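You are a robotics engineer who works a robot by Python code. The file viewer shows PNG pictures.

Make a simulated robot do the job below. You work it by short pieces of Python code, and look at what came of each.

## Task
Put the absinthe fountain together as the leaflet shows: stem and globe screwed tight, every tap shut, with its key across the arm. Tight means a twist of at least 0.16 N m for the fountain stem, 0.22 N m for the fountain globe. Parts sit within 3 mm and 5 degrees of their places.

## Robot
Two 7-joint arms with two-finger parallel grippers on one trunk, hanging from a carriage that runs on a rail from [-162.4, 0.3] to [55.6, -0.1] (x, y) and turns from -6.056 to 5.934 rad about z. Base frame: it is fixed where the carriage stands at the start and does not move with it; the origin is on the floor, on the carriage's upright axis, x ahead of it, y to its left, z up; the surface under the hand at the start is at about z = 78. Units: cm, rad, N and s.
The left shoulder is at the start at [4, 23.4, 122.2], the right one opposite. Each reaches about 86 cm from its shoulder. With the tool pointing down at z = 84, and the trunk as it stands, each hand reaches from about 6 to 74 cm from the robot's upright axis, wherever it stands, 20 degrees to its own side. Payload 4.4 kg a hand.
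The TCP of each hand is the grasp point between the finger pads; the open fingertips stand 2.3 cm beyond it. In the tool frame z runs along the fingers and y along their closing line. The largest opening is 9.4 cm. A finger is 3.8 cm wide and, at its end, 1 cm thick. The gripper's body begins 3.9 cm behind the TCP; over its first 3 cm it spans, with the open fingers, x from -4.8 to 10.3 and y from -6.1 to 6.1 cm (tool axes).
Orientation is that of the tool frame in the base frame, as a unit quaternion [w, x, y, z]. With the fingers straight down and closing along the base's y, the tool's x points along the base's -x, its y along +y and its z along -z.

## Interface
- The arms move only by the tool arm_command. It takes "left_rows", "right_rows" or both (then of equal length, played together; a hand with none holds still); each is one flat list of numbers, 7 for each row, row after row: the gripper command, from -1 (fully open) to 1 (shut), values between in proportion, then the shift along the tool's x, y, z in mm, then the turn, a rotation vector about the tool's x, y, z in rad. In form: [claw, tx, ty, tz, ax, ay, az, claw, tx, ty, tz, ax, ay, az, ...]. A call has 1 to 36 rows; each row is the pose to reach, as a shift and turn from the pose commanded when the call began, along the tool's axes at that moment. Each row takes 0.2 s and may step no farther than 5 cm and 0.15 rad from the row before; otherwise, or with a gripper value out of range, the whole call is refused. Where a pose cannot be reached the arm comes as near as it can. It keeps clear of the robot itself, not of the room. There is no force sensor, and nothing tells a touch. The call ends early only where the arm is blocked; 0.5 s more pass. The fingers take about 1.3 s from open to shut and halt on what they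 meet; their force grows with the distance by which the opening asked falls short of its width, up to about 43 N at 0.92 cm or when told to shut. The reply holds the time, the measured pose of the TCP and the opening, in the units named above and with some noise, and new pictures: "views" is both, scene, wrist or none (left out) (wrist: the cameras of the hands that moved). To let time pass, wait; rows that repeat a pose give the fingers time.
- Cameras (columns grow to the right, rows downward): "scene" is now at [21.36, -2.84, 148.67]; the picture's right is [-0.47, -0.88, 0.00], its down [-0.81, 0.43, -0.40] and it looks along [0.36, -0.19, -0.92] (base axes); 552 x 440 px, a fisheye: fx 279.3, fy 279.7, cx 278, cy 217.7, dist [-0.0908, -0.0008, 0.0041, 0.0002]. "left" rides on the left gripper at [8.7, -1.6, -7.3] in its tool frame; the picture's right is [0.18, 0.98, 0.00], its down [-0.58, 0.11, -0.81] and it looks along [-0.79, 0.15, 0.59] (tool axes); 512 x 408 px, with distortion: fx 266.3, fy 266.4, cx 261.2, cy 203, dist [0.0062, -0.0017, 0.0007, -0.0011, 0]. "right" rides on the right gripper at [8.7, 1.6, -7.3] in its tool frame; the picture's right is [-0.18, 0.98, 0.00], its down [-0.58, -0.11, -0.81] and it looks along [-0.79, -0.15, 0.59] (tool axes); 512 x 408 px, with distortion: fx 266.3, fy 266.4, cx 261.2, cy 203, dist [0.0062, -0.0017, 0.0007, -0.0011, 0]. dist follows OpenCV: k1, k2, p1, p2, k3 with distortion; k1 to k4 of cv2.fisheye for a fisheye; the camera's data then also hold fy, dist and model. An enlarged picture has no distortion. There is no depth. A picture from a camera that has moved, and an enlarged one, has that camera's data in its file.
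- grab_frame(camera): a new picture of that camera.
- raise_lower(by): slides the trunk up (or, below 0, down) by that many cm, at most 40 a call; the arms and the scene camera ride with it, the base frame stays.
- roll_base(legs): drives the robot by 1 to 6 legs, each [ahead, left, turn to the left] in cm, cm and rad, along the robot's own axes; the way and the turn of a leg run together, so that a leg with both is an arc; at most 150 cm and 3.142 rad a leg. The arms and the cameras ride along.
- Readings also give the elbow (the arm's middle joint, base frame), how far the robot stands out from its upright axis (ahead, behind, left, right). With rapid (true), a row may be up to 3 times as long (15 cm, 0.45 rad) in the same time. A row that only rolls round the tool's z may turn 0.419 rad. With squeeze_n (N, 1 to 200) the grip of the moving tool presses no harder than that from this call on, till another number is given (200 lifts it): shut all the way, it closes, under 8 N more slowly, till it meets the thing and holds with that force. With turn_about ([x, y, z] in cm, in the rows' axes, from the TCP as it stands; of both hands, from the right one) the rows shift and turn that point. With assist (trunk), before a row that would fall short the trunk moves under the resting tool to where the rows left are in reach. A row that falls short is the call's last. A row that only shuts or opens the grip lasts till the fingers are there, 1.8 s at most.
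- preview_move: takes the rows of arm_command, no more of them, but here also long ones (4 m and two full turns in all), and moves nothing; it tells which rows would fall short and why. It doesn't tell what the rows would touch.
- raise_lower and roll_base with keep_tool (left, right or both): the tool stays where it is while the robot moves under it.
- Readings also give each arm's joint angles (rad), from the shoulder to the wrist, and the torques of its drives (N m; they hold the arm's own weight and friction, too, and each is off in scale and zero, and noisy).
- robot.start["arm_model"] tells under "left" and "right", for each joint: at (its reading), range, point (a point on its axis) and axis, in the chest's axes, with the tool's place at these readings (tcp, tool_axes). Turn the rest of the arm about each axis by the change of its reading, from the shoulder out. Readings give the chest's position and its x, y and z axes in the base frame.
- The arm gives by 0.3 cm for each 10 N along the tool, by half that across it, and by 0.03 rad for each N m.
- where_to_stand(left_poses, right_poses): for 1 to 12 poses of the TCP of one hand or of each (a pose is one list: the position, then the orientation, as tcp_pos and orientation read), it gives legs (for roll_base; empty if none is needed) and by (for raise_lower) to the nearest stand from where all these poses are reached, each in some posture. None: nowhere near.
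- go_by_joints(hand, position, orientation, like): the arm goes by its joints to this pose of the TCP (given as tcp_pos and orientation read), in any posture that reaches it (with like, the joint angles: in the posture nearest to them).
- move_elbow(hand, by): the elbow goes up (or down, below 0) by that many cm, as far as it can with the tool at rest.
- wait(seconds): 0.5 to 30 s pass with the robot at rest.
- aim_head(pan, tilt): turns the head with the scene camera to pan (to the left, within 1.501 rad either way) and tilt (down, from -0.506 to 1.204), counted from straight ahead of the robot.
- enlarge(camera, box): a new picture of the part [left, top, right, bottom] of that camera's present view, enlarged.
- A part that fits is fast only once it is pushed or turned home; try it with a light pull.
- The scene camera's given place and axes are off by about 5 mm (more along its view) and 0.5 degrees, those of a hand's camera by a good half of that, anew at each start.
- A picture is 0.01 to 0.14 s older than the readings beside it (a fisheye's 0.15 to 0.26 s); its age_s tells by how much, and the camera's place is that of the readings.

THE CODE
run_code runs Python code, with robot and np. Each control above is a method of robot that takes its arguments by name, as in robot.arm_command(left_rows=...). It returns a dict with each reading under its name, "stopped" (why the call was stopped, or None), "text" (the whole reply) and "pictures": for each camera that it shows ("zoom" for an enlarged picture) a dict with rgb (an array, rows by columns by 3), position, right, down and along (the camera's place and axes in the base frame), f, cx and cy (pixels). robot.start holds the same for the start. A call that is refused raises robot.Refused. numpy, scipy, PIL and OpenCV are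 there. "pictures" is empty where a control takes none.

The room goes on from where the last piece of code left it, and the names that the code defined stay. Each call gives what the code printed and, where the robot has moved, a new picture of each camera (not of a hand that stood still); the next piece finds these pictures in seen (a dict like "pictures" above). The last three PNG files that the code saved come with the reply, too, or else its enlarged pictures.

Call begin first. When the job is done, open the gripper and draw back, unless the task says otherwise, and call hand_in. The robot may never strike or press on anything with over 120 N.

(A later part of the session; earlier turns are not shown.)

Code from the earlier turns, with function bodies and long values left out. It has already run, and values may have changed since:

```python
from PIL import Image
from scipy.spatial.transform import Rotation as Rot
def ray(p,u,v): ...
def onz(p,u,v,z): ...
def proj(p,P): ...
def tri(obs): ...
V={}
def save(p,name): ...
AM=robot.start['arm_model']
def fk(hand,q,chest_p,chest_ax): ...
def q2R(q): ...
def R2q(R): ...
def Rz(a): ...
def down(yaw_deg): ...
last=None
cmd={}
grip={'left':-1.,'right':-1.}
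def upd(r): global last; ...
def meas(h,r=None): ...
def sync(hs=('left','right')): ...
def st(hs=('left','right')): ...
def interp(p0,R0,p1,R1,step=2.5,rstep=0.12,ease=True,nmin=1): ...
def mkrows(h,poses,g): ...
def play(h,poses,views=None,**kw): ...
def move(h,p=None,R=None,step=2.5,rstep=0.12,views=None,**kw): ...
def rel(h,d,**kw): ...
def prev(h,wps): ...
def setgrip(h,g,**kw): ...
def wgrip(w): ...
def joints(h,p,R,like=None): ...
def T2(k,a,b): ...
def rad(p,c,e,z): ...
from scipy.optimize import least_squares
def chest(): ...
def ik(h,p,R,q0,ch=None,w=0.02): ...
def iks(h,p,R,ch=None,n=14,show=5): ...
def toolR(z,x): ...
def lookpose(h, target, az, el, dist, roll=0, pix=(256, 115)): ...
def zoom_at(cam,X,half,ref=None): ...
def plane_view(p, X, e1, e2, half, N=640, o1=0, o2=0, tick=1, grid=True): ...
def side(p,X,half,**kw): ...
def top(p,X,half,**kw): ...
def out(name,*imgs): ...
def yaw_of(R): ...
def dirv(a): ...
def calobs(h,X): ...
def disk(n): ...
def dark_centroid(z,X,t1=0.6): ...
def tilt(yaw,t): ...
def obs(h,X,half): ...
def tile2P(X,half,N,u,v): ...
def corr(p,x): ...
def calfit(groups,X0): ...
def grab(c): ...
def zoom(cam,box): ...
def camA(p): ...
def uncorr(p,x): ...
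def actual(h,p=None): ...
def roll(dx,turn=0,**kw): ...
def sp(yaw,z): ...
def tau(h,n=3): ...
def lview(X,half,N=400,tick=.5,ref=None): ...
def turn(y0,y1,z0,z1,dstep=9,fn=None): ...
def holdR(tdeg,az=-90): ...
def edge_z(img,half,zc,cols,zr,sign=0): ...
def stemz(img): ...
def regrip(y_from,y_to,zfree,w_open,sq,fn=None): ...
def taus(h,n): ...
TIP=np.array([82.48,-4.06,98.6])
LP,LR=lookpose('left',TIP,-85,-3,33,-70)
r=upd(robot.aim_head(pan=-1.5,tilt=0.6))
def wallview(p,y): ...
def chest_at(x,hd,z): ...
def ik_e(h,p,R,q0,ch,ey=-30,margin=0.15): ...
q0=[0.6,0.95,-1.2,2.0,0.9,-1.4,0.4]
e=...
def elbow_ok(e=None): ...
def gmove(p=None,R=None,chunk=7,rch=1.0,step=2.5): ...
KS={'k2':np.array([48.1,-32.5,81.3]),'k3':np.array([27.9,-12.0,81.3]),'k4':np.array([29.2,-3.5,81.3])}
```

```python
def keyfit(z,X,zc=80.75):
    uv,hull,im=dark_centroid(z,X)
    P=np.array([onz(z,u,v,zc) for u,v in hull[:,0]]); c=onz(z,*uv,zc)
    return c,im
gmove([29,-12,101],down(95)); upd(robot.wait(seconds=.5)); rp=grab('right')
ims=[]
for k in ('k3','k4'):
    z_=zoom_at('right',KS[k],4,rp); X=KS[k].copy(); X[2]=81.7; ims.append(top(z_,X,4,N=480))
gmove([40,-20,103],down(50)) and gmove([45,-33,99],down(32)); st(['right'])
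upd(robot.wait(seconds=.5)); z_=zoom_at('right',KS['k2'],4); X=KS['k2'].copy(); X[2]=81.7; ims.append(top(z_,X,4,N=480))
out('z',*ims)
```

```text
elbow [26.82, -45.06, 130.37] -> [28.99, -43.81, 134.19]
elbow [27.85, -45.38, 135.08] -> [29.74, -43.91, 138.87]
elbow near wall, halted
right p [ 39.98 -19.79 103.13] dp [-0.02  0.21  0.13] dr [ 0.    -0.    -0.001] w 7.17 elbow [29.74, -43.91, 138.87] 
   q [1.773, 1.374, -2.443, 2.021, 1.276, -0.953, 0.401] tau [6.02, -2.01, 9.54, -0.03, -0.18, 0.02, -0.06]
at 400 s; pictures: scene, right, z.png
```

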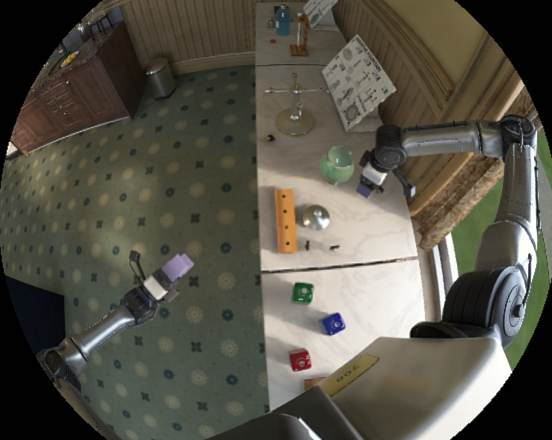

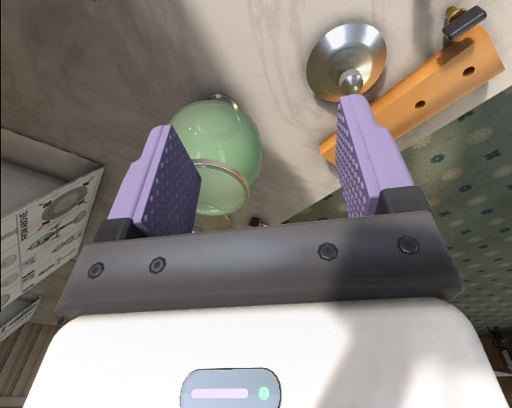

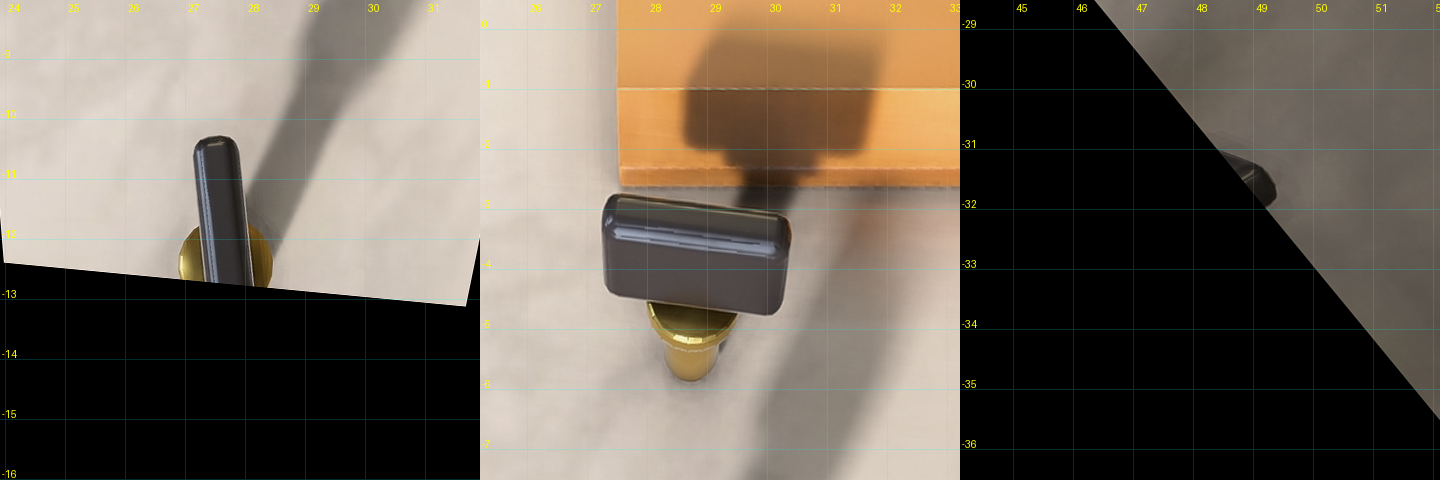

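```python
KS['k4']=np.array([28.85,-3.25,81.3]); KS['k3']=np.array([27.65,-11.8,81.3])
roll(-6.5,turn=0.15); st(['right'])
upd(robot.move_elbow(hand='right',by=-8)); st(['right'])
gmove([45,-31.5,101],down(32)); st(['right'])
gmove([45.5,-33.5,97],down(32)); st(['right'])
upd(robot.wait(seconds=.5)); z_=zoom_at('right',KS['k2'],4); X=KS['k2'].copy(); X[2]=81.7; out('z',top(z_,X,3,N=600,tick=.5))
```

```text
[-19.35, 0.01, 0.698]
right p [ 36.08 -11.8  103.15] dp [ 0.03  -0.225 -0.002] dr [0.    0.001 0.001] w 7.17 elbow [29.25, -36.9, 138.87] 
   q [1.765, 1.367, -2.445, 2.016, 1.272, -0.942, 0.407] tau [5.6, -3.04, 8.97, 0.26, -0.16, 0.18, -0.16]
right p [ 35.94 -11.61 103.07] dp [-0.11  -0.035 -0.082] dr [0.002 0.002 0.001] w 7.17 elbow [25.58, -40.13, 131.84] 
   q [0.293, 1.382, -0.791, 2.014, 1.176, -1.22, 0.293] tau [4.52, 10.7, 10.54, 1.83, -0.16, 0.02, -0.06]
right p [ 44.92 -31.44 100.9 ] dp [-0.08  0.06 -0.1 ] dr [0.001 0.002 0.003] w 7.17 elbow [23.83, -42.92, 139.44] 
   q [0.127, 1.627, -0.901, 1.562, 1.66, -0.801, 0.063] tau [2.52, 14.14, 8.51, -1.81, -0.32, 0.08, -0.02]
right p [ 45.43 -33.43  96.94] dp [-0.07  0.07 -0.06] dr [0.003 0.003 0.003] w 7.17 elbow [24.26, -42.23, 136.37] 
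   q [0.108, 1.539, -0.916, 1.429, 1.676, -0.768, -0.031] tau [3.33, 15.62, 9.44, -3.2, -0.02, -0.06, 0.04]
at 412 s; pictures: scene, right, left, z.png
```

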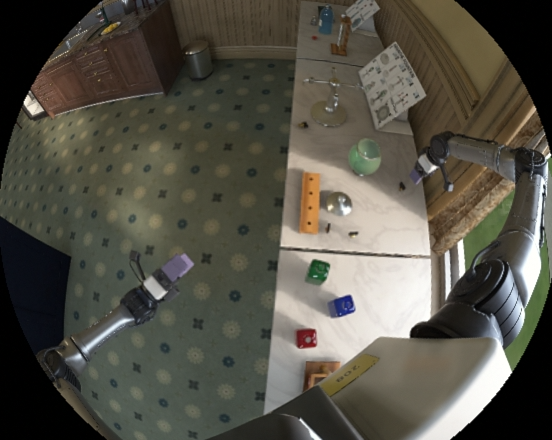

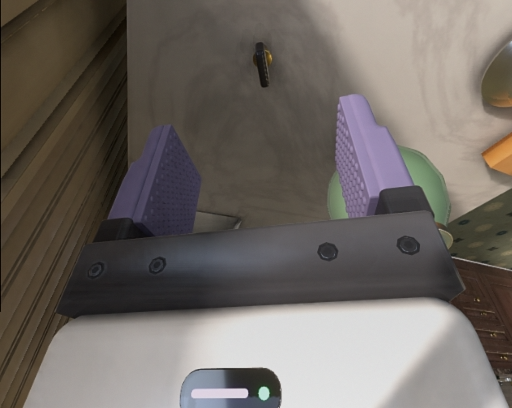

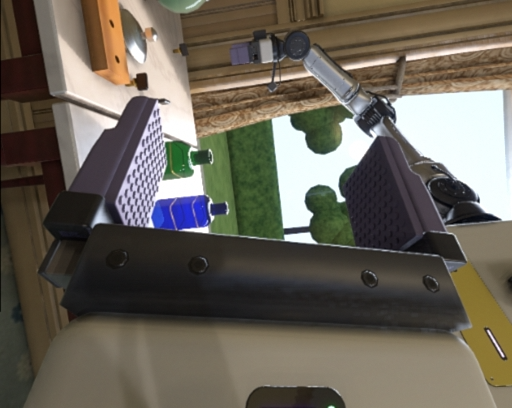

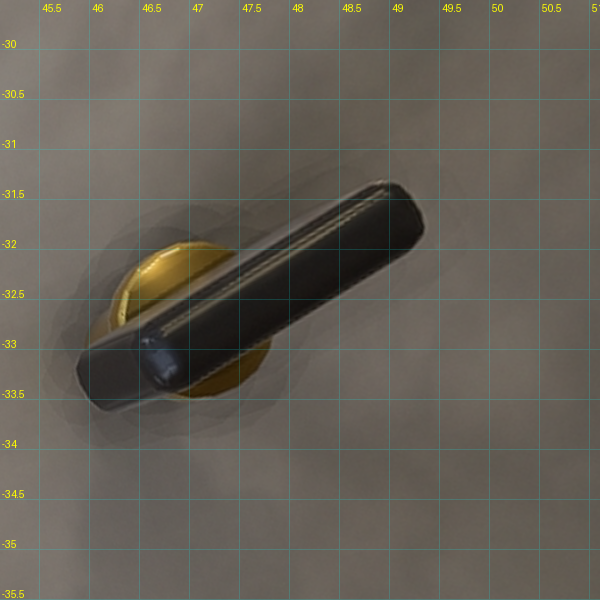

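```python
def catch(P,yaw,zg=82.8,w=2.6,z0=94):
    R=down(yaw); setgrip('right',wgrip(w))
    if not gmove([P[0],P[1],z0],R): return False
    upd(robot.wait(seconds=.5))
    zs=[z0-3.3,z0-7.2,zg+1.0,zg]
    rows=mkrows('right',[(np.array([P[0],P[1],z]),R) for z in zs],wgrip(w))+mkrows('right',[(np.array([P[0],P[1],zg]),R)]*2,1.0)
    pv=robot.preview_move(right_rows=rows)['text']; print(pv)
    if 'every row' not in pv: return False
    r=upd(robot.arm_command(right_rows=rows,squeeze_n=25)); grip['right']=1.0; cmd['right']=(np.array([P[0],P[1],zg]),R)
    upd(robot.wait(seconds=.6)); st(['right']); return True
catch([47.9,-32.35],32)
```

```text
every row is in reach
right p [ 47.9  -32.28  82.66] dp [ 0.    0.07 -0.14] dr [0.001 0.004 0.003] w 0.71 elbow [24.01, -35.38, 121.41] 
   q [0.239, 1.079, -0.869, 0.846, 1.557, -0.827, -0.304] tau [4.36, 13.28, 6.55, -1.3, -0.07, 0.09, -0.02]
at 419 s; pictures: scene, right
```

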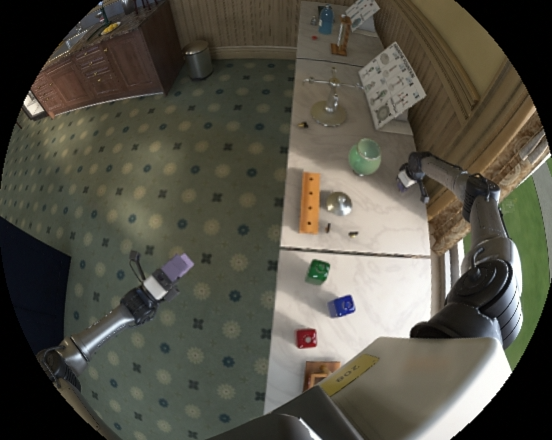

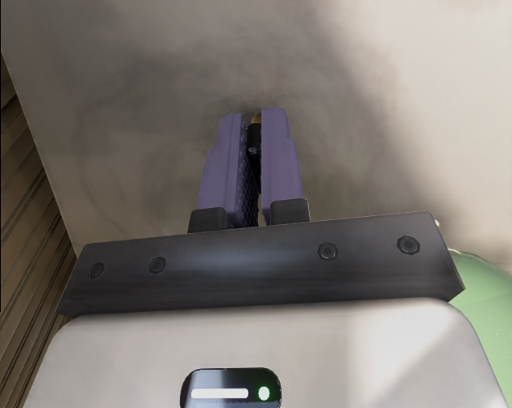

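```python
gmove([47.9,-32.35,92],None); gmove([44,-28,101],None); gmove([40,-6,108],down(32)); st(['right'])
upd(robot.move_elbow(hand='right',by=-14)); st(['right'])
ch=chest_at(28,0.7,139)
for P,yw in [([73.5,-4,103],90),([91.5,-4,103],90),([82.5,5,103],0),([82.5,-13,103],0)]:
    q,e,pts=ik_e('right',np.array(P,float),down(yw),q0,ch); print('  ',P,q.round(2),round(e,2),pts[3].round(0))
```

```text
right p [ 39.88  -6.09 107.9 ] dp [-0.12 -0.09 -0.1 ] dr [0.001 0.002 0.003] w 0.71 elbow [27.9, -35.98, 127.94] 
   q [0.503, 1.234, -0.742, 1.927, 1.223, -1.482, 0.709] tau [7.27, 8.62, 11.87, 1.81, -0.06, 0.06, -0.15]
right p [ 39.89  -6.1  107.91] dp [-0.11 -0.1  -0.09] dr [0.001 0.004 0.003] w 0.71 elbow [20.93, -30.44, 113.56] 
   q [0.164, 0.775, -0.026, 1.925, 0.855, -1.962, 0.426] tau [7.01, 8.73, 8.19, 5.32, -0.2, 0.07, 0.0]
   [73.5, -4, 103] [ 1.61  1.17 -2.34  2.27  1.06 -1.02  0.37] 0.0 [ 81. -30. 138.]
   [91.5, -4, 103] [ 1.43  1.18 -1.97  1.71  1.43 -1.06 -0.29] 0.0 [ 81. -30. 135.]
   [82.5, 5, 103] [ 0.63  0.94 -0.91  1.89  1.04 -1.58  1.47] 0.0 [ 77. -27. 121.]
   [82.5, -13, 103] [ 1.76  1.44 -2.42  2.07  1.24 -0.99  1.42] 0.01 [ 75. -39. 138.]
at 432 s; pictures: scene, right
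```

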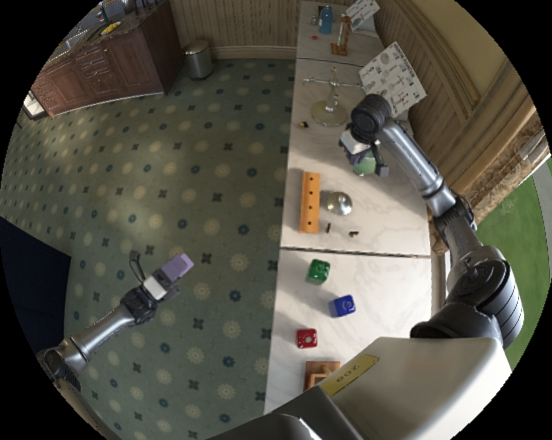

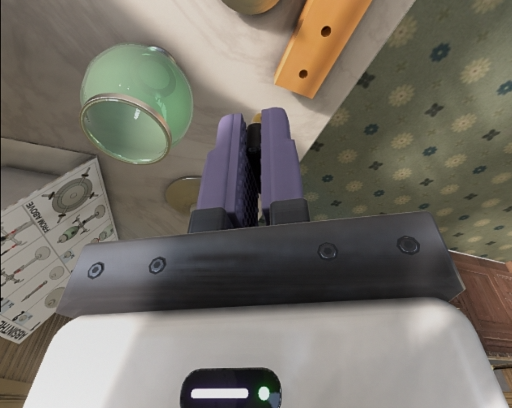

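```python
roll(47.5); st()
SK={'+x':np.array([91.48,-4.2,97.9]),'+y':np.array([82.52,4.85,97.9]),'-x':np.array([73.48,-4.1,97.9]),'-y':np.array([82.45,-13.15,97.9])}
LP,LR=lookpose('left',[84,-4,99.5],-70,-5,42,-70); print(LP,ik('left',LP,LR,last['left_joint angles'])[:3])
move('left',LP,LR); upd(robot.wait(seconds=.5)); LREF=grab('left')
S=SK['+x']
gmove([S[0],S[1],105],down(20)); upd(robot.wait(seconds=.5)); st(['right'])
a_=lview(S+[0,0,3],4,N=560)
gmove(None,down(90)); upd(robot.wait(seconds=.5)); st(['right'])
b_=lview(S+[0,0,3],4,N=560)
z_=zoom_at('right',S,2.5); c_=top(z_,S+[0,0,-.25],2,N=560,tick=.5)
out('z',a_,b_,c_)
```

```text
[27.3, -0.22, 0.703]
left p [ 55.2   34.7  103.74] dp [ 0.059  0.074 -0.117] dr [ 0.001 -0.001  0.002] w 9.42 elbow [20.88, 55.03, 125.48] 
   q [1.134, 0.714, -2.075, 1.655, -2.368, -0.775, 1.471] tau [17.04, 2.38, 7.44, 2.81, 0.22, -0.98, 0.14]
right p [ 86.93  -5.92 107.95] dp [-0.094  0.104 -0.061] dr [ 0.002 -0.    -0.   ] w 0.71 elbow [68.22, -30.57, 113.67] 
   q [0.164, 0.777, -0.028, 1.927, 0.855, -1.962, 0.428] tau [6.93, 8.18, 8.22, 4.7, -0.12, 0.11, -0.09]
[ 70.669  23.875 102.002] (array([ 0.977,  0.312, -1.833,  1.377, -2.171, -0.519,  1.292]), np.float64(2.012277806019197e-05), np.float64(0.6917559069079999))
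right p [ 91.3   -4.09 105.06] dp [-0.18  0.11  0.06] dr [-0.    -0.     0.007] w 0.71 elbow [71.14, -29.1, 115.88] 
   q [0.302, 0.827, -0.227, 1.714, 0.878, -1.798, 0.611] tau [8.16, 8.9, 9.59, 5.93, -0.08, 0.1, -0.1]
right p [ 91.45  -4.17 104.87] dp [-0.03  0.03 -0.13] dr [ 0.     0.    -0.003] w 0.71 elbow [73.27, -31.33, 119.89] 
   q [0.379, 0.972, -0.44, 1.712, 1.026, -1.651, -0.501] tau [7.74, 8.67, 10.68, 4.45, -0.14, 0.11, -0.05]
at 444 s; pictures: scene, right, left, z.png
```

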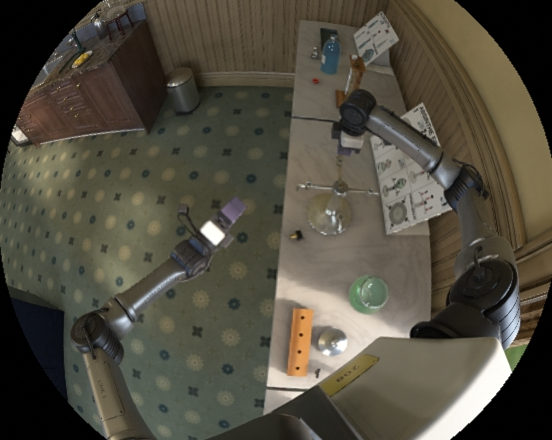

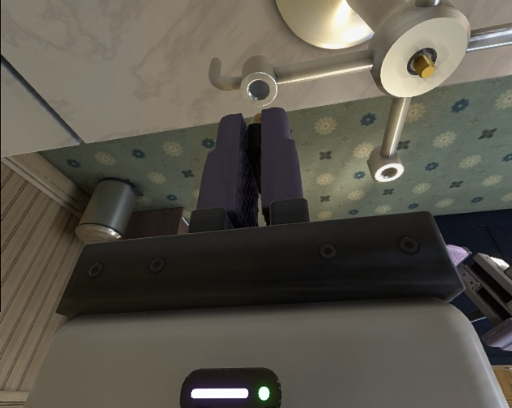

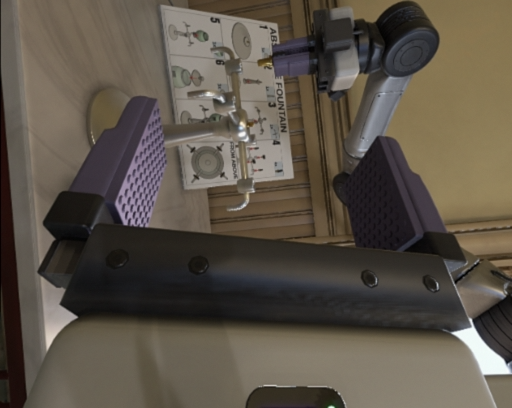

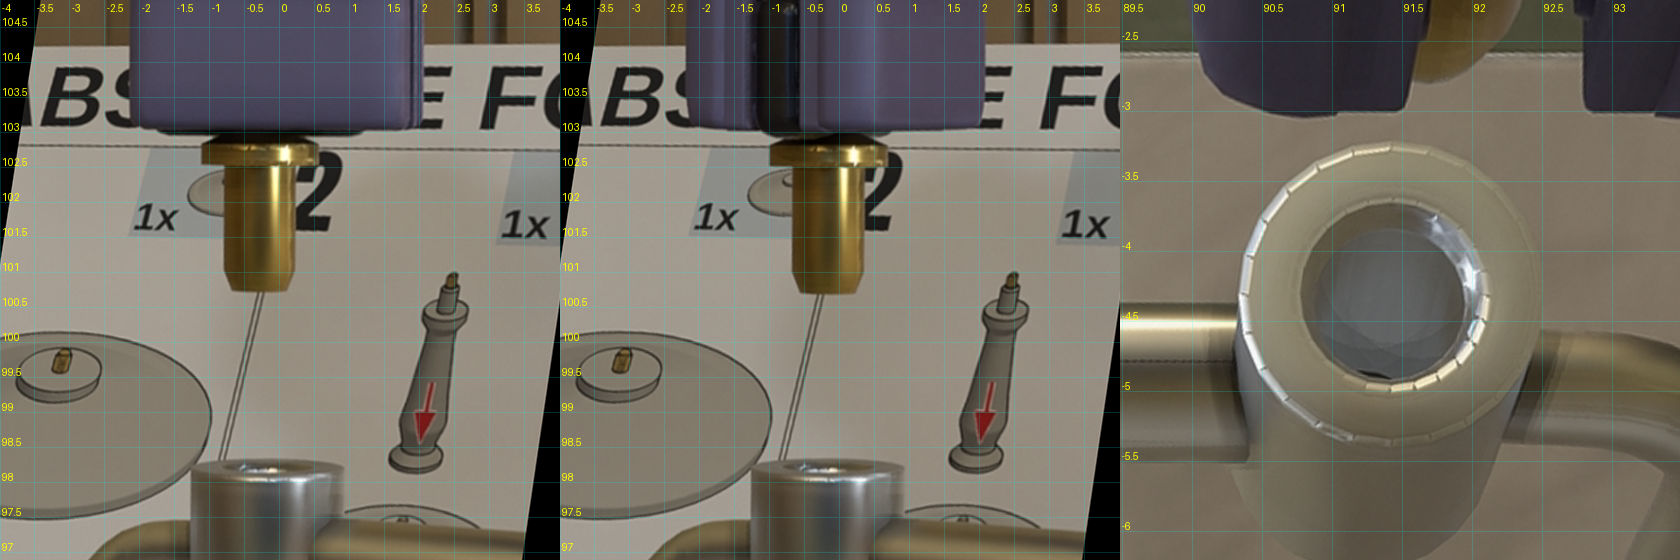

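```python
ims=[]
for z in (102.7,102.0,101.3,100.8,100.55):
    move('right',[91.47,-4.32,z],down(89.6),step=.5); t=tau('right',2); p=meas('right')[0]; print(z,p,t); ims.append(lview(S+[0,0,1],2.5,N=320))
    if p[2]-z>0.3: break
out('z',*ims)
```

```text
102.7 [ 91.46  -4.26 102.48] [ 8.1    8.905 10.83   4.145 -0.14   0.05   0.   ]
102.0 [ 91.39  -4.34 101.85] [ 8.235  9.12  10.735  4.445 -0.02   0.105 -0.075]
101.3 [ 91.47  -4.23 101.17] [ 7.525  8.41  10.21   4.67  -0.01   0.045 -0.055]
100.8 [ 91.46  -4.24 100.75] [ 8.255  9.355 10.375  4.92  -0.125  0.035 -0.035]
100.55 [ 91.57  -4.3  100.58] [ 7.075  8.455  9.23   4.455  0.095 -0.005 -0.095]
at 454 s; pictures: scene, right, z.png
```

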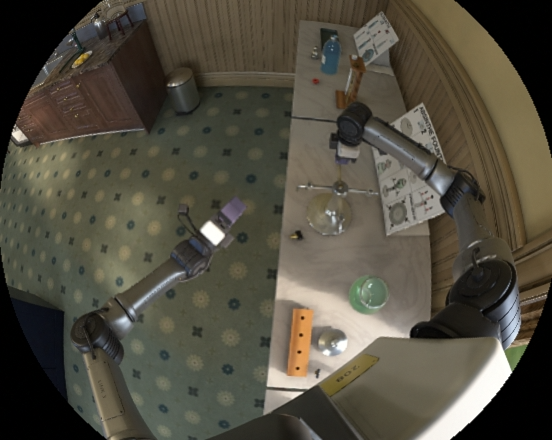

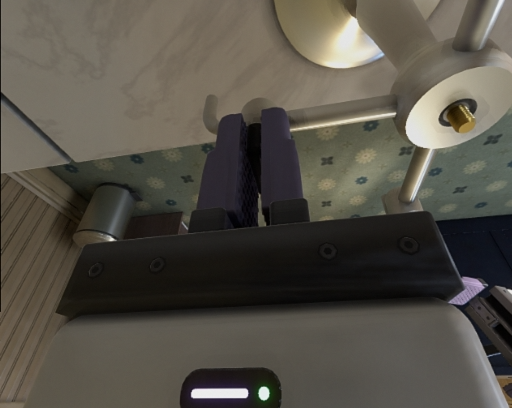

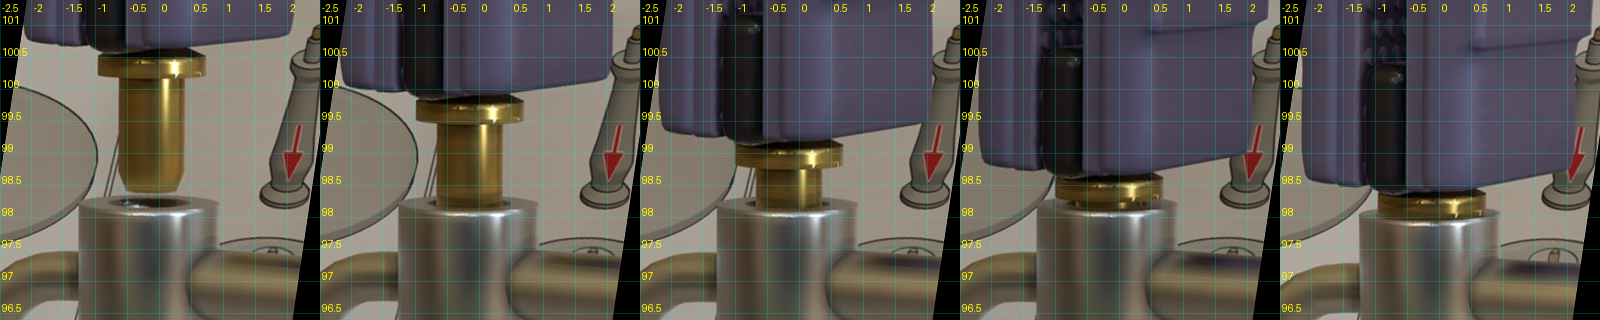

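```python
ims=[]
for z in (100.4,100.25,100.7,100.95,101.15):
    move('right',[91.47,-4.32,z],down(89.6),step=.3); t=tau('right',2); p=meas('right')[0]; print(z,p,t); ims.append(lview(S+[0,0,1],2.5,N=320))
    print('   stud',edge_z(lview(TIP,2.5),2.5,98.6,(170,195),(98.8,99.4)))
out('z',*ims)
```

```text
100.4 [ 91.49  -4.23 100.36] [ 6.845  8.29   8.505  4.175  0.23  -0.085 -0.09 ]
   stud 98.948
100.25 [ 91.48  -4.34 100.11] [ 6.395  8.02   8.605  4.155  0.25  -0.06  -0.08 ]
   stud 98.943
100.7 [ 91.38  -4.4  100.58] [ 7.955  9.02  10.165  4.43  -0.16   0.1   -0.045]
   stud 98.977
100.95 [ 91.46  -4.32 100.86] [ 7.965  9.09  10.405  4.52  -0.105  0.055 -0.1  ]
   stud 98.978
101.15 [ 91.37  -4.27 101.11] [ 8.025  9.01  10.78   4.215 -0.2    0.025 -0.055]
   stud 98.978
at 462 s; pictures: scene, right, z.png
```

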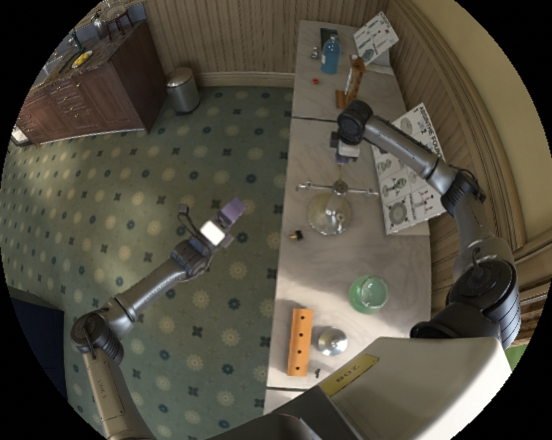

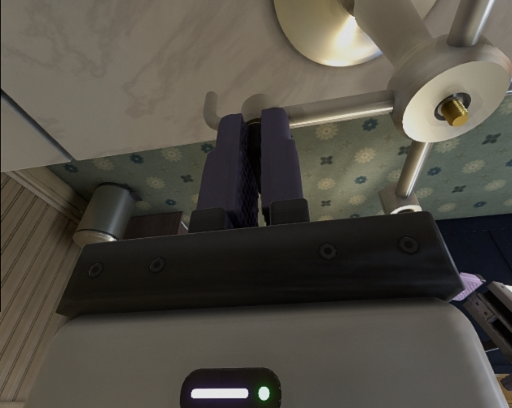

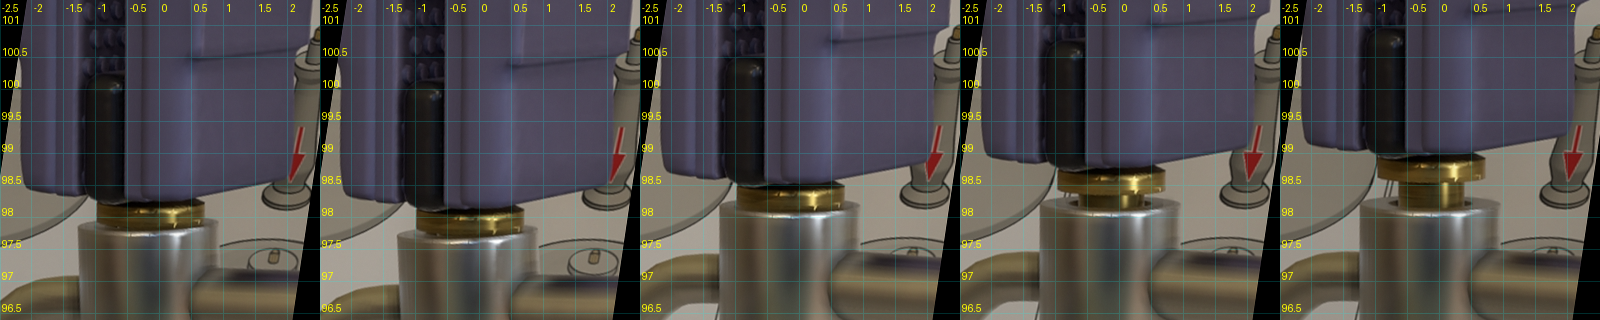

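```python
move('right',[91.47,-4.3,100.72],down(89.3),step=.3); upd(robot.wait(seconds=.5))
setgrip('right',wgrip(2.2)); rel('right',[0,0,6],step=1.2); setgrip('right',-1)
gmove([82.5,-12,115],down(90)); upd(robot.wait(seconds=.5)); st(['right'])
rp=grab('right'); HUB=np.array([82.48,-4.1,97.65])
def survey(rp,names,zk={}):
    ims=[]
    for n in names:
        X=SK[n].copy(); X[2]=zk.get(n,97.65); z_=zoom_at('right',X,3,rp); ims.append(top(z_,X,2,N=400,tick=.5))
    return ims
out('z',*survey(rp,['+x','+y','-x'],{'+x':99.9}))
```

```text
elbow [71.72, -39.27, 127.09] -> [70.41, -37.95, 122.61]
elbow near wall, halted
right p [ 85.36  -9.39 112.09] dp [-0.13   0.043 -0.15 ] dr [ 0.003 -0.    -0.002] w 9.38 elbow [70.29, -37.9, 122.97] 
   q [0.08, 1.107, -0.089, 2.051, 1.155, -1.777, -0.387] tau [4.88, 10.61, 10.88, 3.84, -0.1, 0.04, -0.01]
at 472 s; pictures: scene, right, z.png
```

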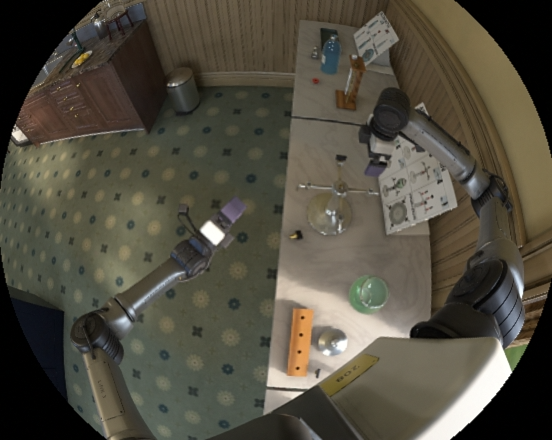

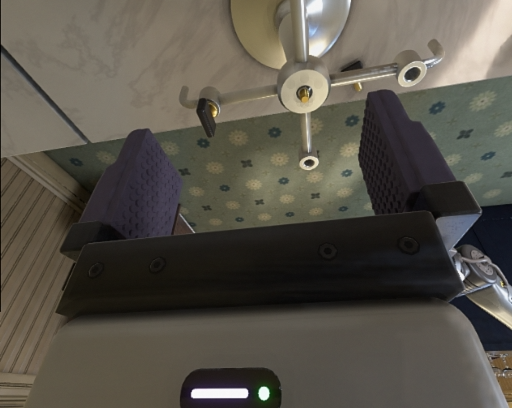

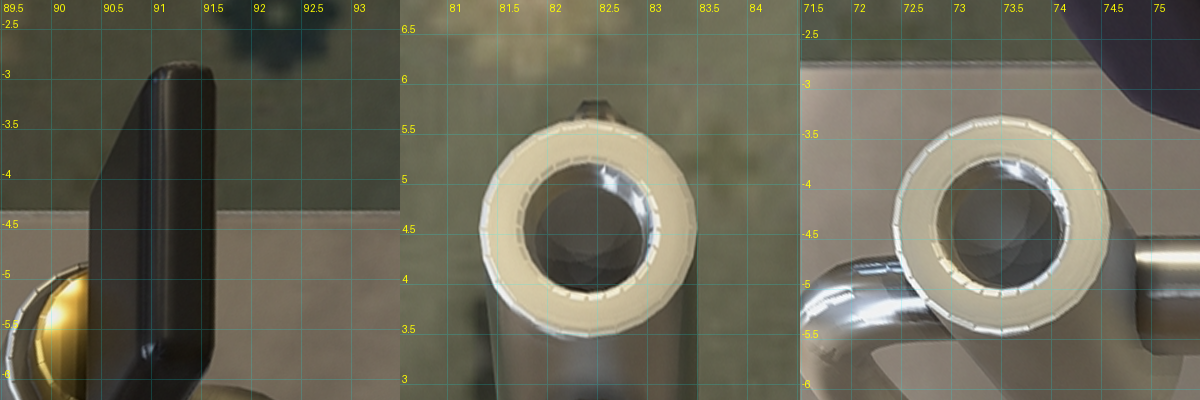

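```python
def elbow_ok(e=None):
    e=e or last['right_elbow']; lim=np.interp(e[0],[28,36],[-44,-36]); return e[1]>=lim
move('right',[85,0,110],down(90)); upd(robot.move_elbow(hand='right',by=-5)); st(['right'])
move('left',[62,33,104],None)
roll(-42); st(['right'])
gmove([31.5,-3.25,101],down(174)); gmove([31.5,-3.25,97],down(174)); st(['right'])
upd(robot.wait(seconds=.5)); rp=grab('right'); z_=zoom_at('right',KS['k4'],5,rp); X=KS['k4'].copy(); X[2]=81.7
out('z',top(z_,X,4,N=640,tick=.5),top(z_,X-[0,0,1.7],4,N=640,tick=.5))
```

```text
right p [ 84.94   0.02 109.94] dp [-0.06  0.02 -0.06] dr [ 0.006 -0.    -0.006] w 9.38 elbow [71.82, -28.16, 115.86] 
   q [0.351, 0.819, -0.29, 1.962, 0.949, -1.943, -0.349] tau [8.64, 7.24, 9.07, 4.68, -0.2, -0.05, 0.01]
[-13.96, -0.22, 0.697]
right p [ 43.05  -0.08 109.86] dp [-0.188 -0.001 -0.055] dr [ 0.002 -0.     0.003] w 9.38 elbow [30.22, -28.28, 116.02] 
   q [0.351, 0.822, -0.293, 1.96, 0.949, -1.941, -0.349] tau [7.35, 6.95, 9.54, 4.76, -0.14, 0.15, -0.02]
right p [31.53 -3.28 96.81] dp [ 0.03 -0.03 -0.19] dr [ 0.002 -0.004  0.001] w 9.38 elbow [28.83, -35.08, 119.89] 
   q [0.229, 1.056, -0.82, 2.114, 0.85, -1.417, -1.464] tau [5.14, 8.37, 8.98, 5.39, -0.15, 0.05, -0.13]
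at 486 s; pictures: scene, right, left, z.png
```

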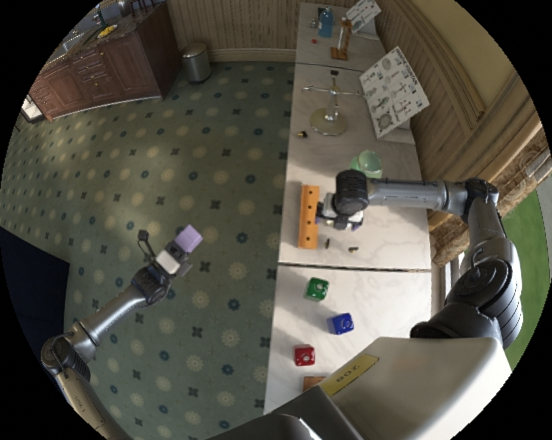

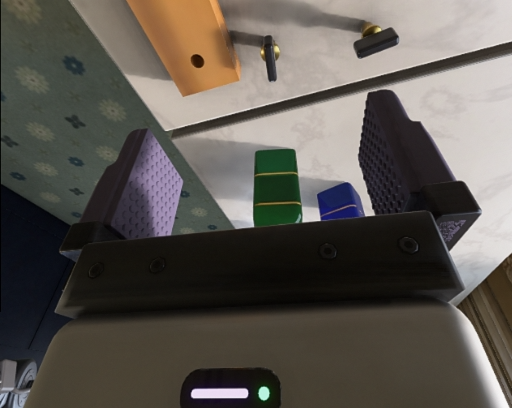

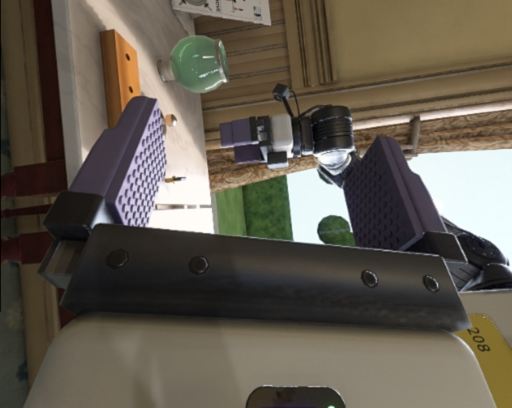

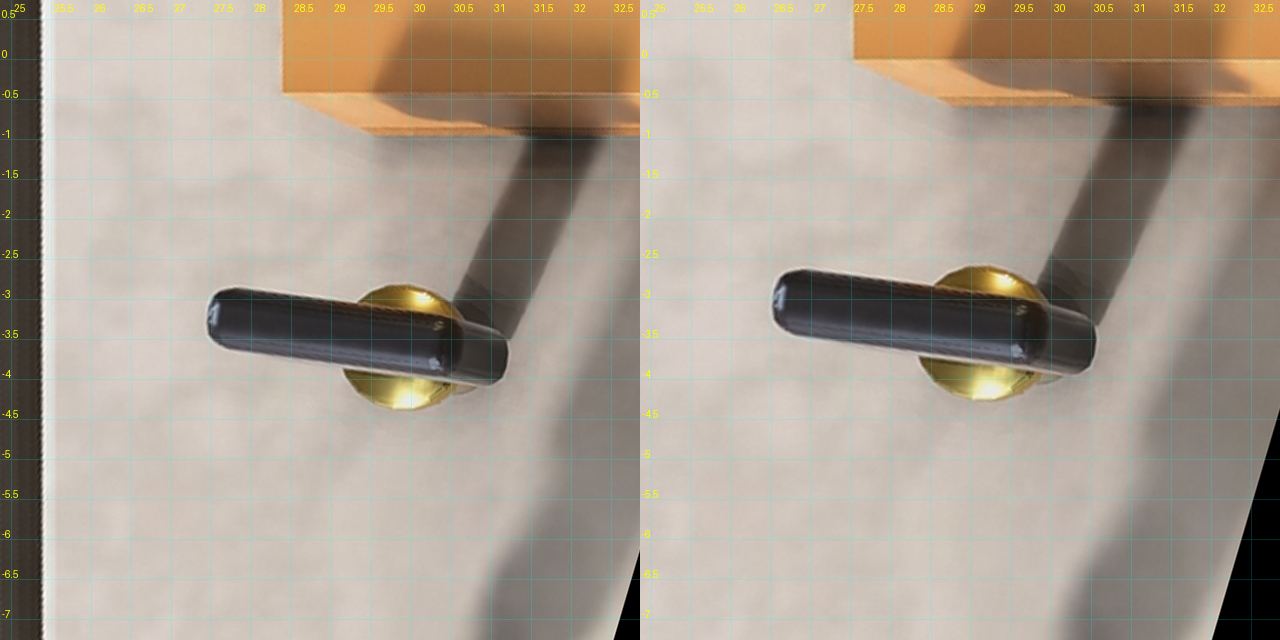

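```python
z_=zoom_at('right',KS['k3'],4,rp); X=KS['k3'].copy(); X[2]=81.4; k3img=top(z_,X,3,N=600,tick=.5)
if catch([28.88,-3.38],173):
    rel('right',[0,0,12],step=2); st(['right'])
out('z',k3img)
```

```text
every row is in reach
right p [28.89 -3.42 82.68] dp [ 0.01 -0.04 -0.12] dr [ 0.002 -0.004  0.002] w 0.72 elbow [24.86, -32.07, 113.54] 
   q [0.129, 0.857, -0.925, 1.777, 0.639, -1.18, -1.52] tau [3.28, 7.22, 6.74, 6.12, -0.21, 0.16, -0.05]
right p [28.82 -3.5  94.69] dp [-0.06 -0.12 -0.11] dr [ 0.002 -0.004  0.002] w 0.72 elbow [28.18, -35.3, 118.76] 
   q [0.18, 1.028, -0.855, 2.124, 0.77, -1.395, -1.407] tau [4.54, 7.76, 8.36, 5.41, -0.06, 0.12, -0.07]
at 496 s; pictures: scene, right, z.png
```

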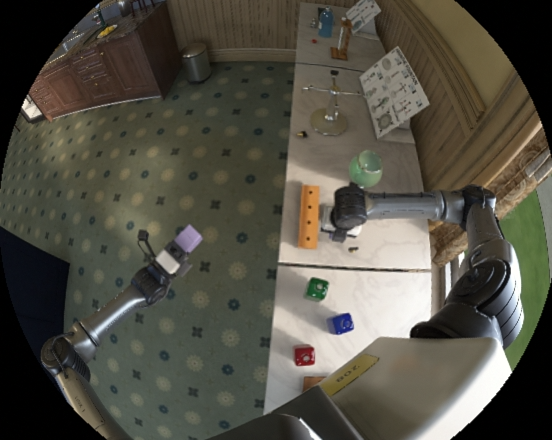

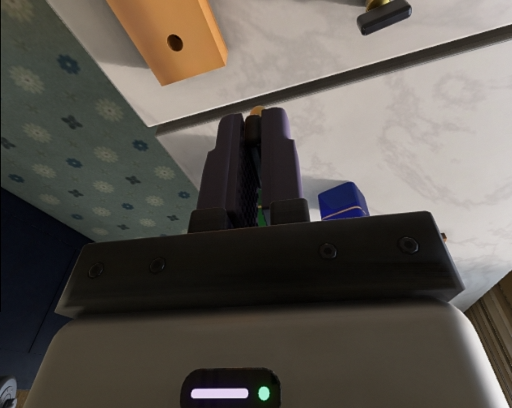

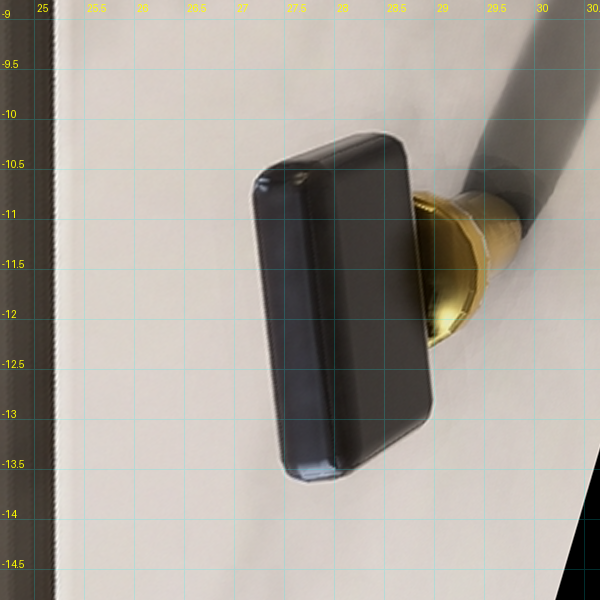

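```python
KS['k3']=np.array([27.7,-11.9,81.3])
gmove([36,0,108],down(90)); gmove([40,0,108],down(20)); st(['right'])
for x,hd in [(15,0.7),(15,0.9),(20,0.9),(15,1.0)]:
    ch=chest_at(x,hd,139)
    for P,yw in [([82.4,-13.3,106],0),([82.4,-13.3,100.7],0)]:
        q,e,pts=ik_e('right',np.array(P,float),down(yw),last['right_joint angles'],ch); print(x,hd,P,q.round(2),round(e,2),pts[3].round(0))
```

```text
right p [ 39.94   0.02 107.99] dp [-0.06  0.02 -0.01] dr [0.004 0.001 0.001] w 0.72 elbow [30.95, -31.21, 118.75] 
   q [0.361, 0.941, -0.478, 2.039, 1.026, -1.791, 1.019] tau [6.94, 7.08, 9.83, 4.02, -0.24, 0.15, -0.01]
15 0.7 [82.4, -13.3, 106] [ 0.17  0.84  0.09  1.66  0.84 -1.86  0.71] 0.0 [ 57. -32. 115.]
15 0.7 [82.4, -13.3, 100.7] [ 0.14  0.73  0.12  1.57  0.71 -1.8   0.61] 0.0 [ 55. -30. 112.]
15 0.9 [82.4, -13.3, 106] [-0.24  0.83  0.54  1.76  0.88 -1.86  0.69] 0.0 [ 56. -32. 115.]
15 0.9 [82.4, -13.3, 100.7] [-0.66  1.73 -0.18  1.68  1.63 -0.72  1.02] 0.0 [ 68. -30. 141.]
20 0.9 [82.4, -13.3, 106] [-0.38  0.79  0.58  1.94  0.91 -1.86  0.8 ] 0.0 [ 58. -34. 115.]
20 0.9 [82.4, -13.3, 100.7] [-0.48  1.78 -0.44  1.86  1.49 -0.63  1.23] 0.0 [ 73. -30. 143.]
15 1.0 [82.4, -13.3, 106] [-0.41  0.77  0.74  1.8   0.89 -1.86  0.66] 0.0 [ 56. -31. 115.]
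15 1.0 [82.4, -13.3, 100.7] [-0.39  0.72  0.67  1.71  0.81 -1.75  0.61] 0.0 [ 55. -30. 113.]
at 505 s; pictures: scene, right
```

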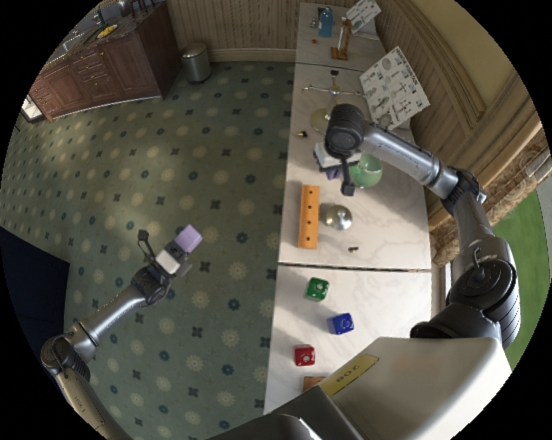

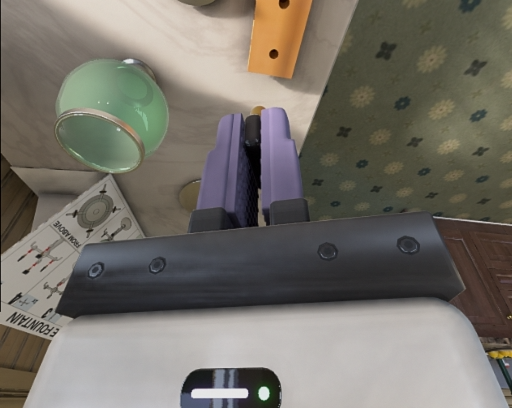

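```python
upd(robot.move_elbow(hand='right',by=-4))
roll(26); st(['right'])
S=SK['-y']=np.array([82.42,-13.25,97.9])
LP,LR=lookpose('left',S+[0,0,1.5],-60,-7,58,-70); print(LP,ik('left',LP,LR,last['left_joint angles'])[:3])
move('left',LP,LR); upd(robot.wait(seconds=.5)); LREF=grab('left')
gmove([76,-6,107],down(10),chunk=5) and gmove([S[0],S[1],106],down(0),chunk=4) and gmove([S[0],S[1],104.5],down(0)); upd(robot.wait(seconds=.5)); st(['right'])
a_=lview(S+[0,0,3],4,N=560)
z_=zoom_at('right',S,2.5); c_=top(z_,S+[0,0,-.35],2,N=560,tick=.5)
out('z',a_,c_)
```

```text
[11.41, -0.15, 0.698]
right p [ 65.89  -0.32 107.93] dp [ 0.036 -0.012 -0.09 ] dr [ 0.001 -0.    -0.001] w 0.72 elbow [54.48, -29.39, 115.44] 
   q [0.286, 0.831, -0.332, 2.039, 0.937, -1.899, 0.939] tau [7.57, 7.21, 9.55, 4.98, -0.12, 0.09, -0.12]
[ 56.564  25.548 104.923] (array([ 0.826,  0.355, -1.521,  1.485, -1.979, -0.258,  0.942]), np.float64(7.948303454739742e-05), np.float64(0.7560190313894344))
right p [ 82.29 -13.03 104.29] dp [-0.13  0.22 -0.21] dr [ 0.006 -0.002  0.   ] w 0.72 elbow [57.06, -33.78, 121.23] 
   q [0.321, 1.026, -0.29, 1.48, 1.052, -1.592, 0.766] tau [7.36, 11.98, 10.46, 3.93, -0.24, 0.01, -0.11]
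at 520 s; pictures: scene, right, left, z.png
```

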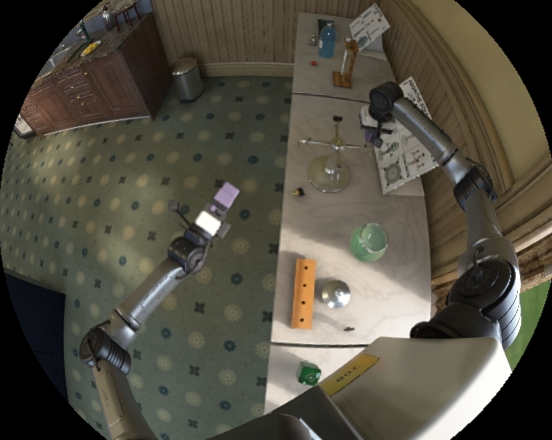

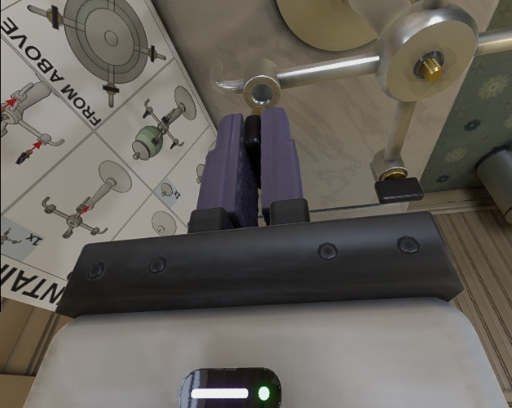

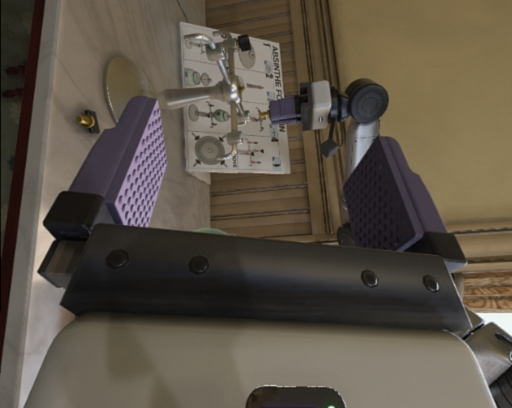

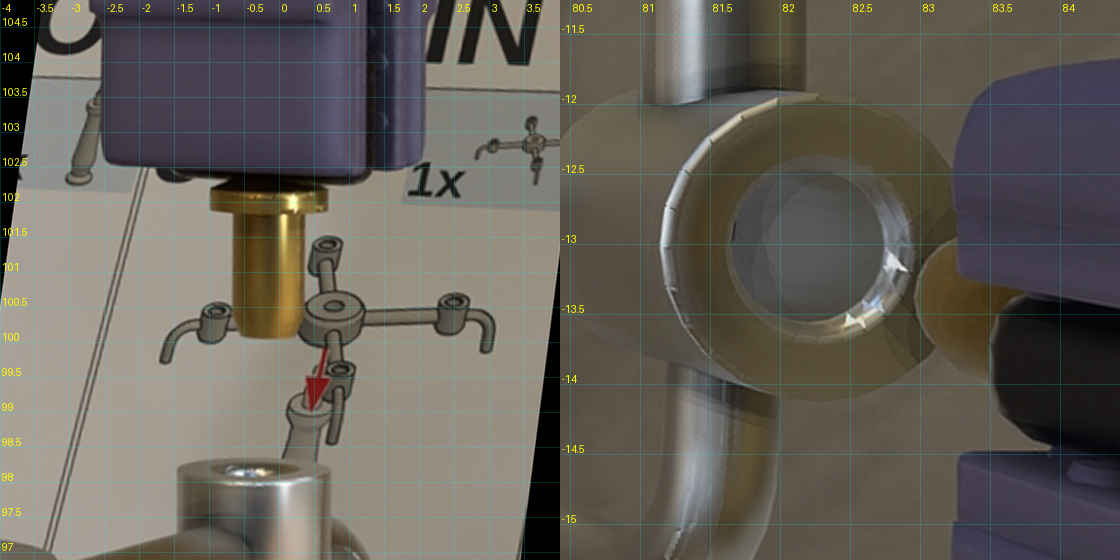

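```python
def insert(xy,yaw,zs,S,R=None):
    ims=[]
    for z in zs:
        move('right',[xy[0],xy[1],z],down(yaw) if R is None else R,step=.5); t=tau('right',1); p=meas('right')[0]; print(z,p,t); ims.append(lview(S+[0,0,1],2.5,N=320))
        if p[2]-z>0.25: break
    out('z',*ims)
insert([82.61,-13.19],0,(102.9,102.2,101.5,100.85),S)
```

```text
102.9 [ 82.48 -13.03 102.79] [ 8.04 11.25 11.54  4.01 -0.14  0.03 -0.09]
102.2 [ 82.49 -13.04 102.03] [ 8.02 10.92 10.63  3.52 -0.19  0.16 -0.01]
101.5 [ 82.52 -13.06 101.47] [ 8.26 10.94 10.6   4.35 -0.05  0.17 -0.13]
100.85 [ 82.57 -13.1  100.74] [ 7.72 10.61 10.71  4.44 -0.23  0.07 -0.04]
at 527 s; pictures: scene, right, z.png
```

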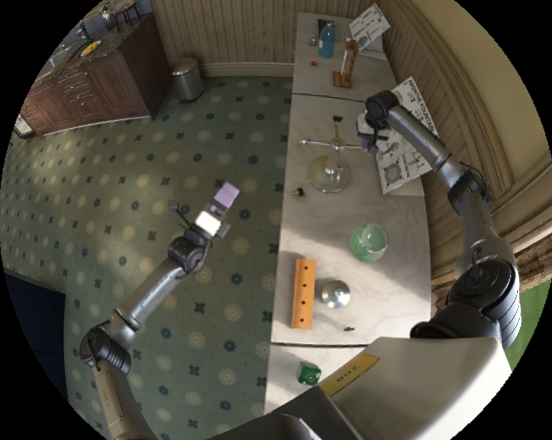

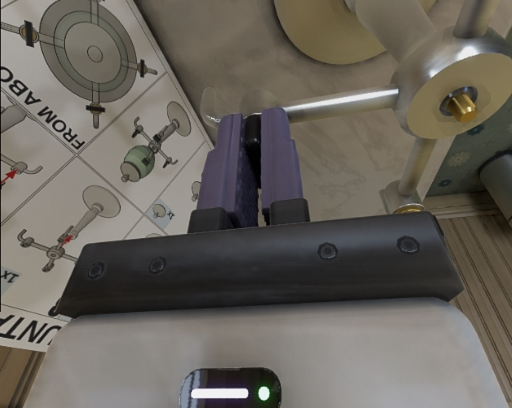

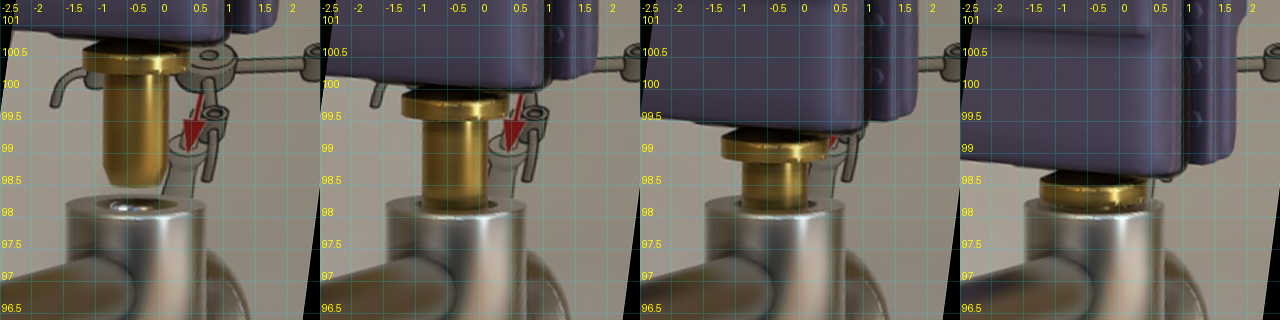

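```python
rel('right',[0,0,-0.1]); upd(robot.wait(seconds=.5))
setgrip('right',wgrip(2.2)); rel('right',[0,0,6],step=1.2); 
a_=lview(S+[0,0,1],2.5,N=400)
gmove([72,-3,108],down(30),chunk=6); setgrip('right',-1); st(['right'])
move('left',[50,33,104],None)
roll(-30); st(['right'])
gmove([32,-8,104],down(95.5)); gmove([28,-14.5,97],down(95.5)); st(['right'])
upd(robot.wait(seconds=.5)); z_=zoom_at('right',KS['k3'],4); X=KS['k3'].copy(); X[2]=81.4; out('z',a_,top(z_,X,2.5,N=400,tick=.5))
```

```text
right p [ 71.93  -2.82 107.94] dp [-0.07  0.18 -0.06] dr [-0.    -0.     0.002] w 9.4 elbow [57.14, -31.82, 120.14] 
   q [0.377, 0.976, -0.422, 1.871, 1.045, -1.745, 0.661] tau [8.07, 8.48, 10.4, 4.39, -0.08, 0.04, -0.12]
[-18.31, 0.01, 0.698]
right p [ 42.18  -2.79 107.98] dp [-0.044  0.065 -0.034] dr [ 0.002  0.    -0.001] w 9.4 elbow [27.46, -31.56, 120.09] 
   q [0.377, 0.976, -0.422, 1.871, 1.045, -1.745, 0.66] tau [7.72, 7.72, 10.49, 3.53, -0.1, 0.1, -0.07]
right p [ 28.   -14.47  96.92] dp [ 0.    0.03 -0.08] dr [-0.001 -0.001  0.002] w 9.4 elbow [23.65, -42.53, 129.53] 
   q [-0.157, 1.351, -0.611, 2.164, 0.897, -1.112, -0.162] tau [3.02, 10.99, 8.3, 4.21, -0.26, 0.08, 0.04]
at 546 s; pictures: scene, right, left, z.png
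```

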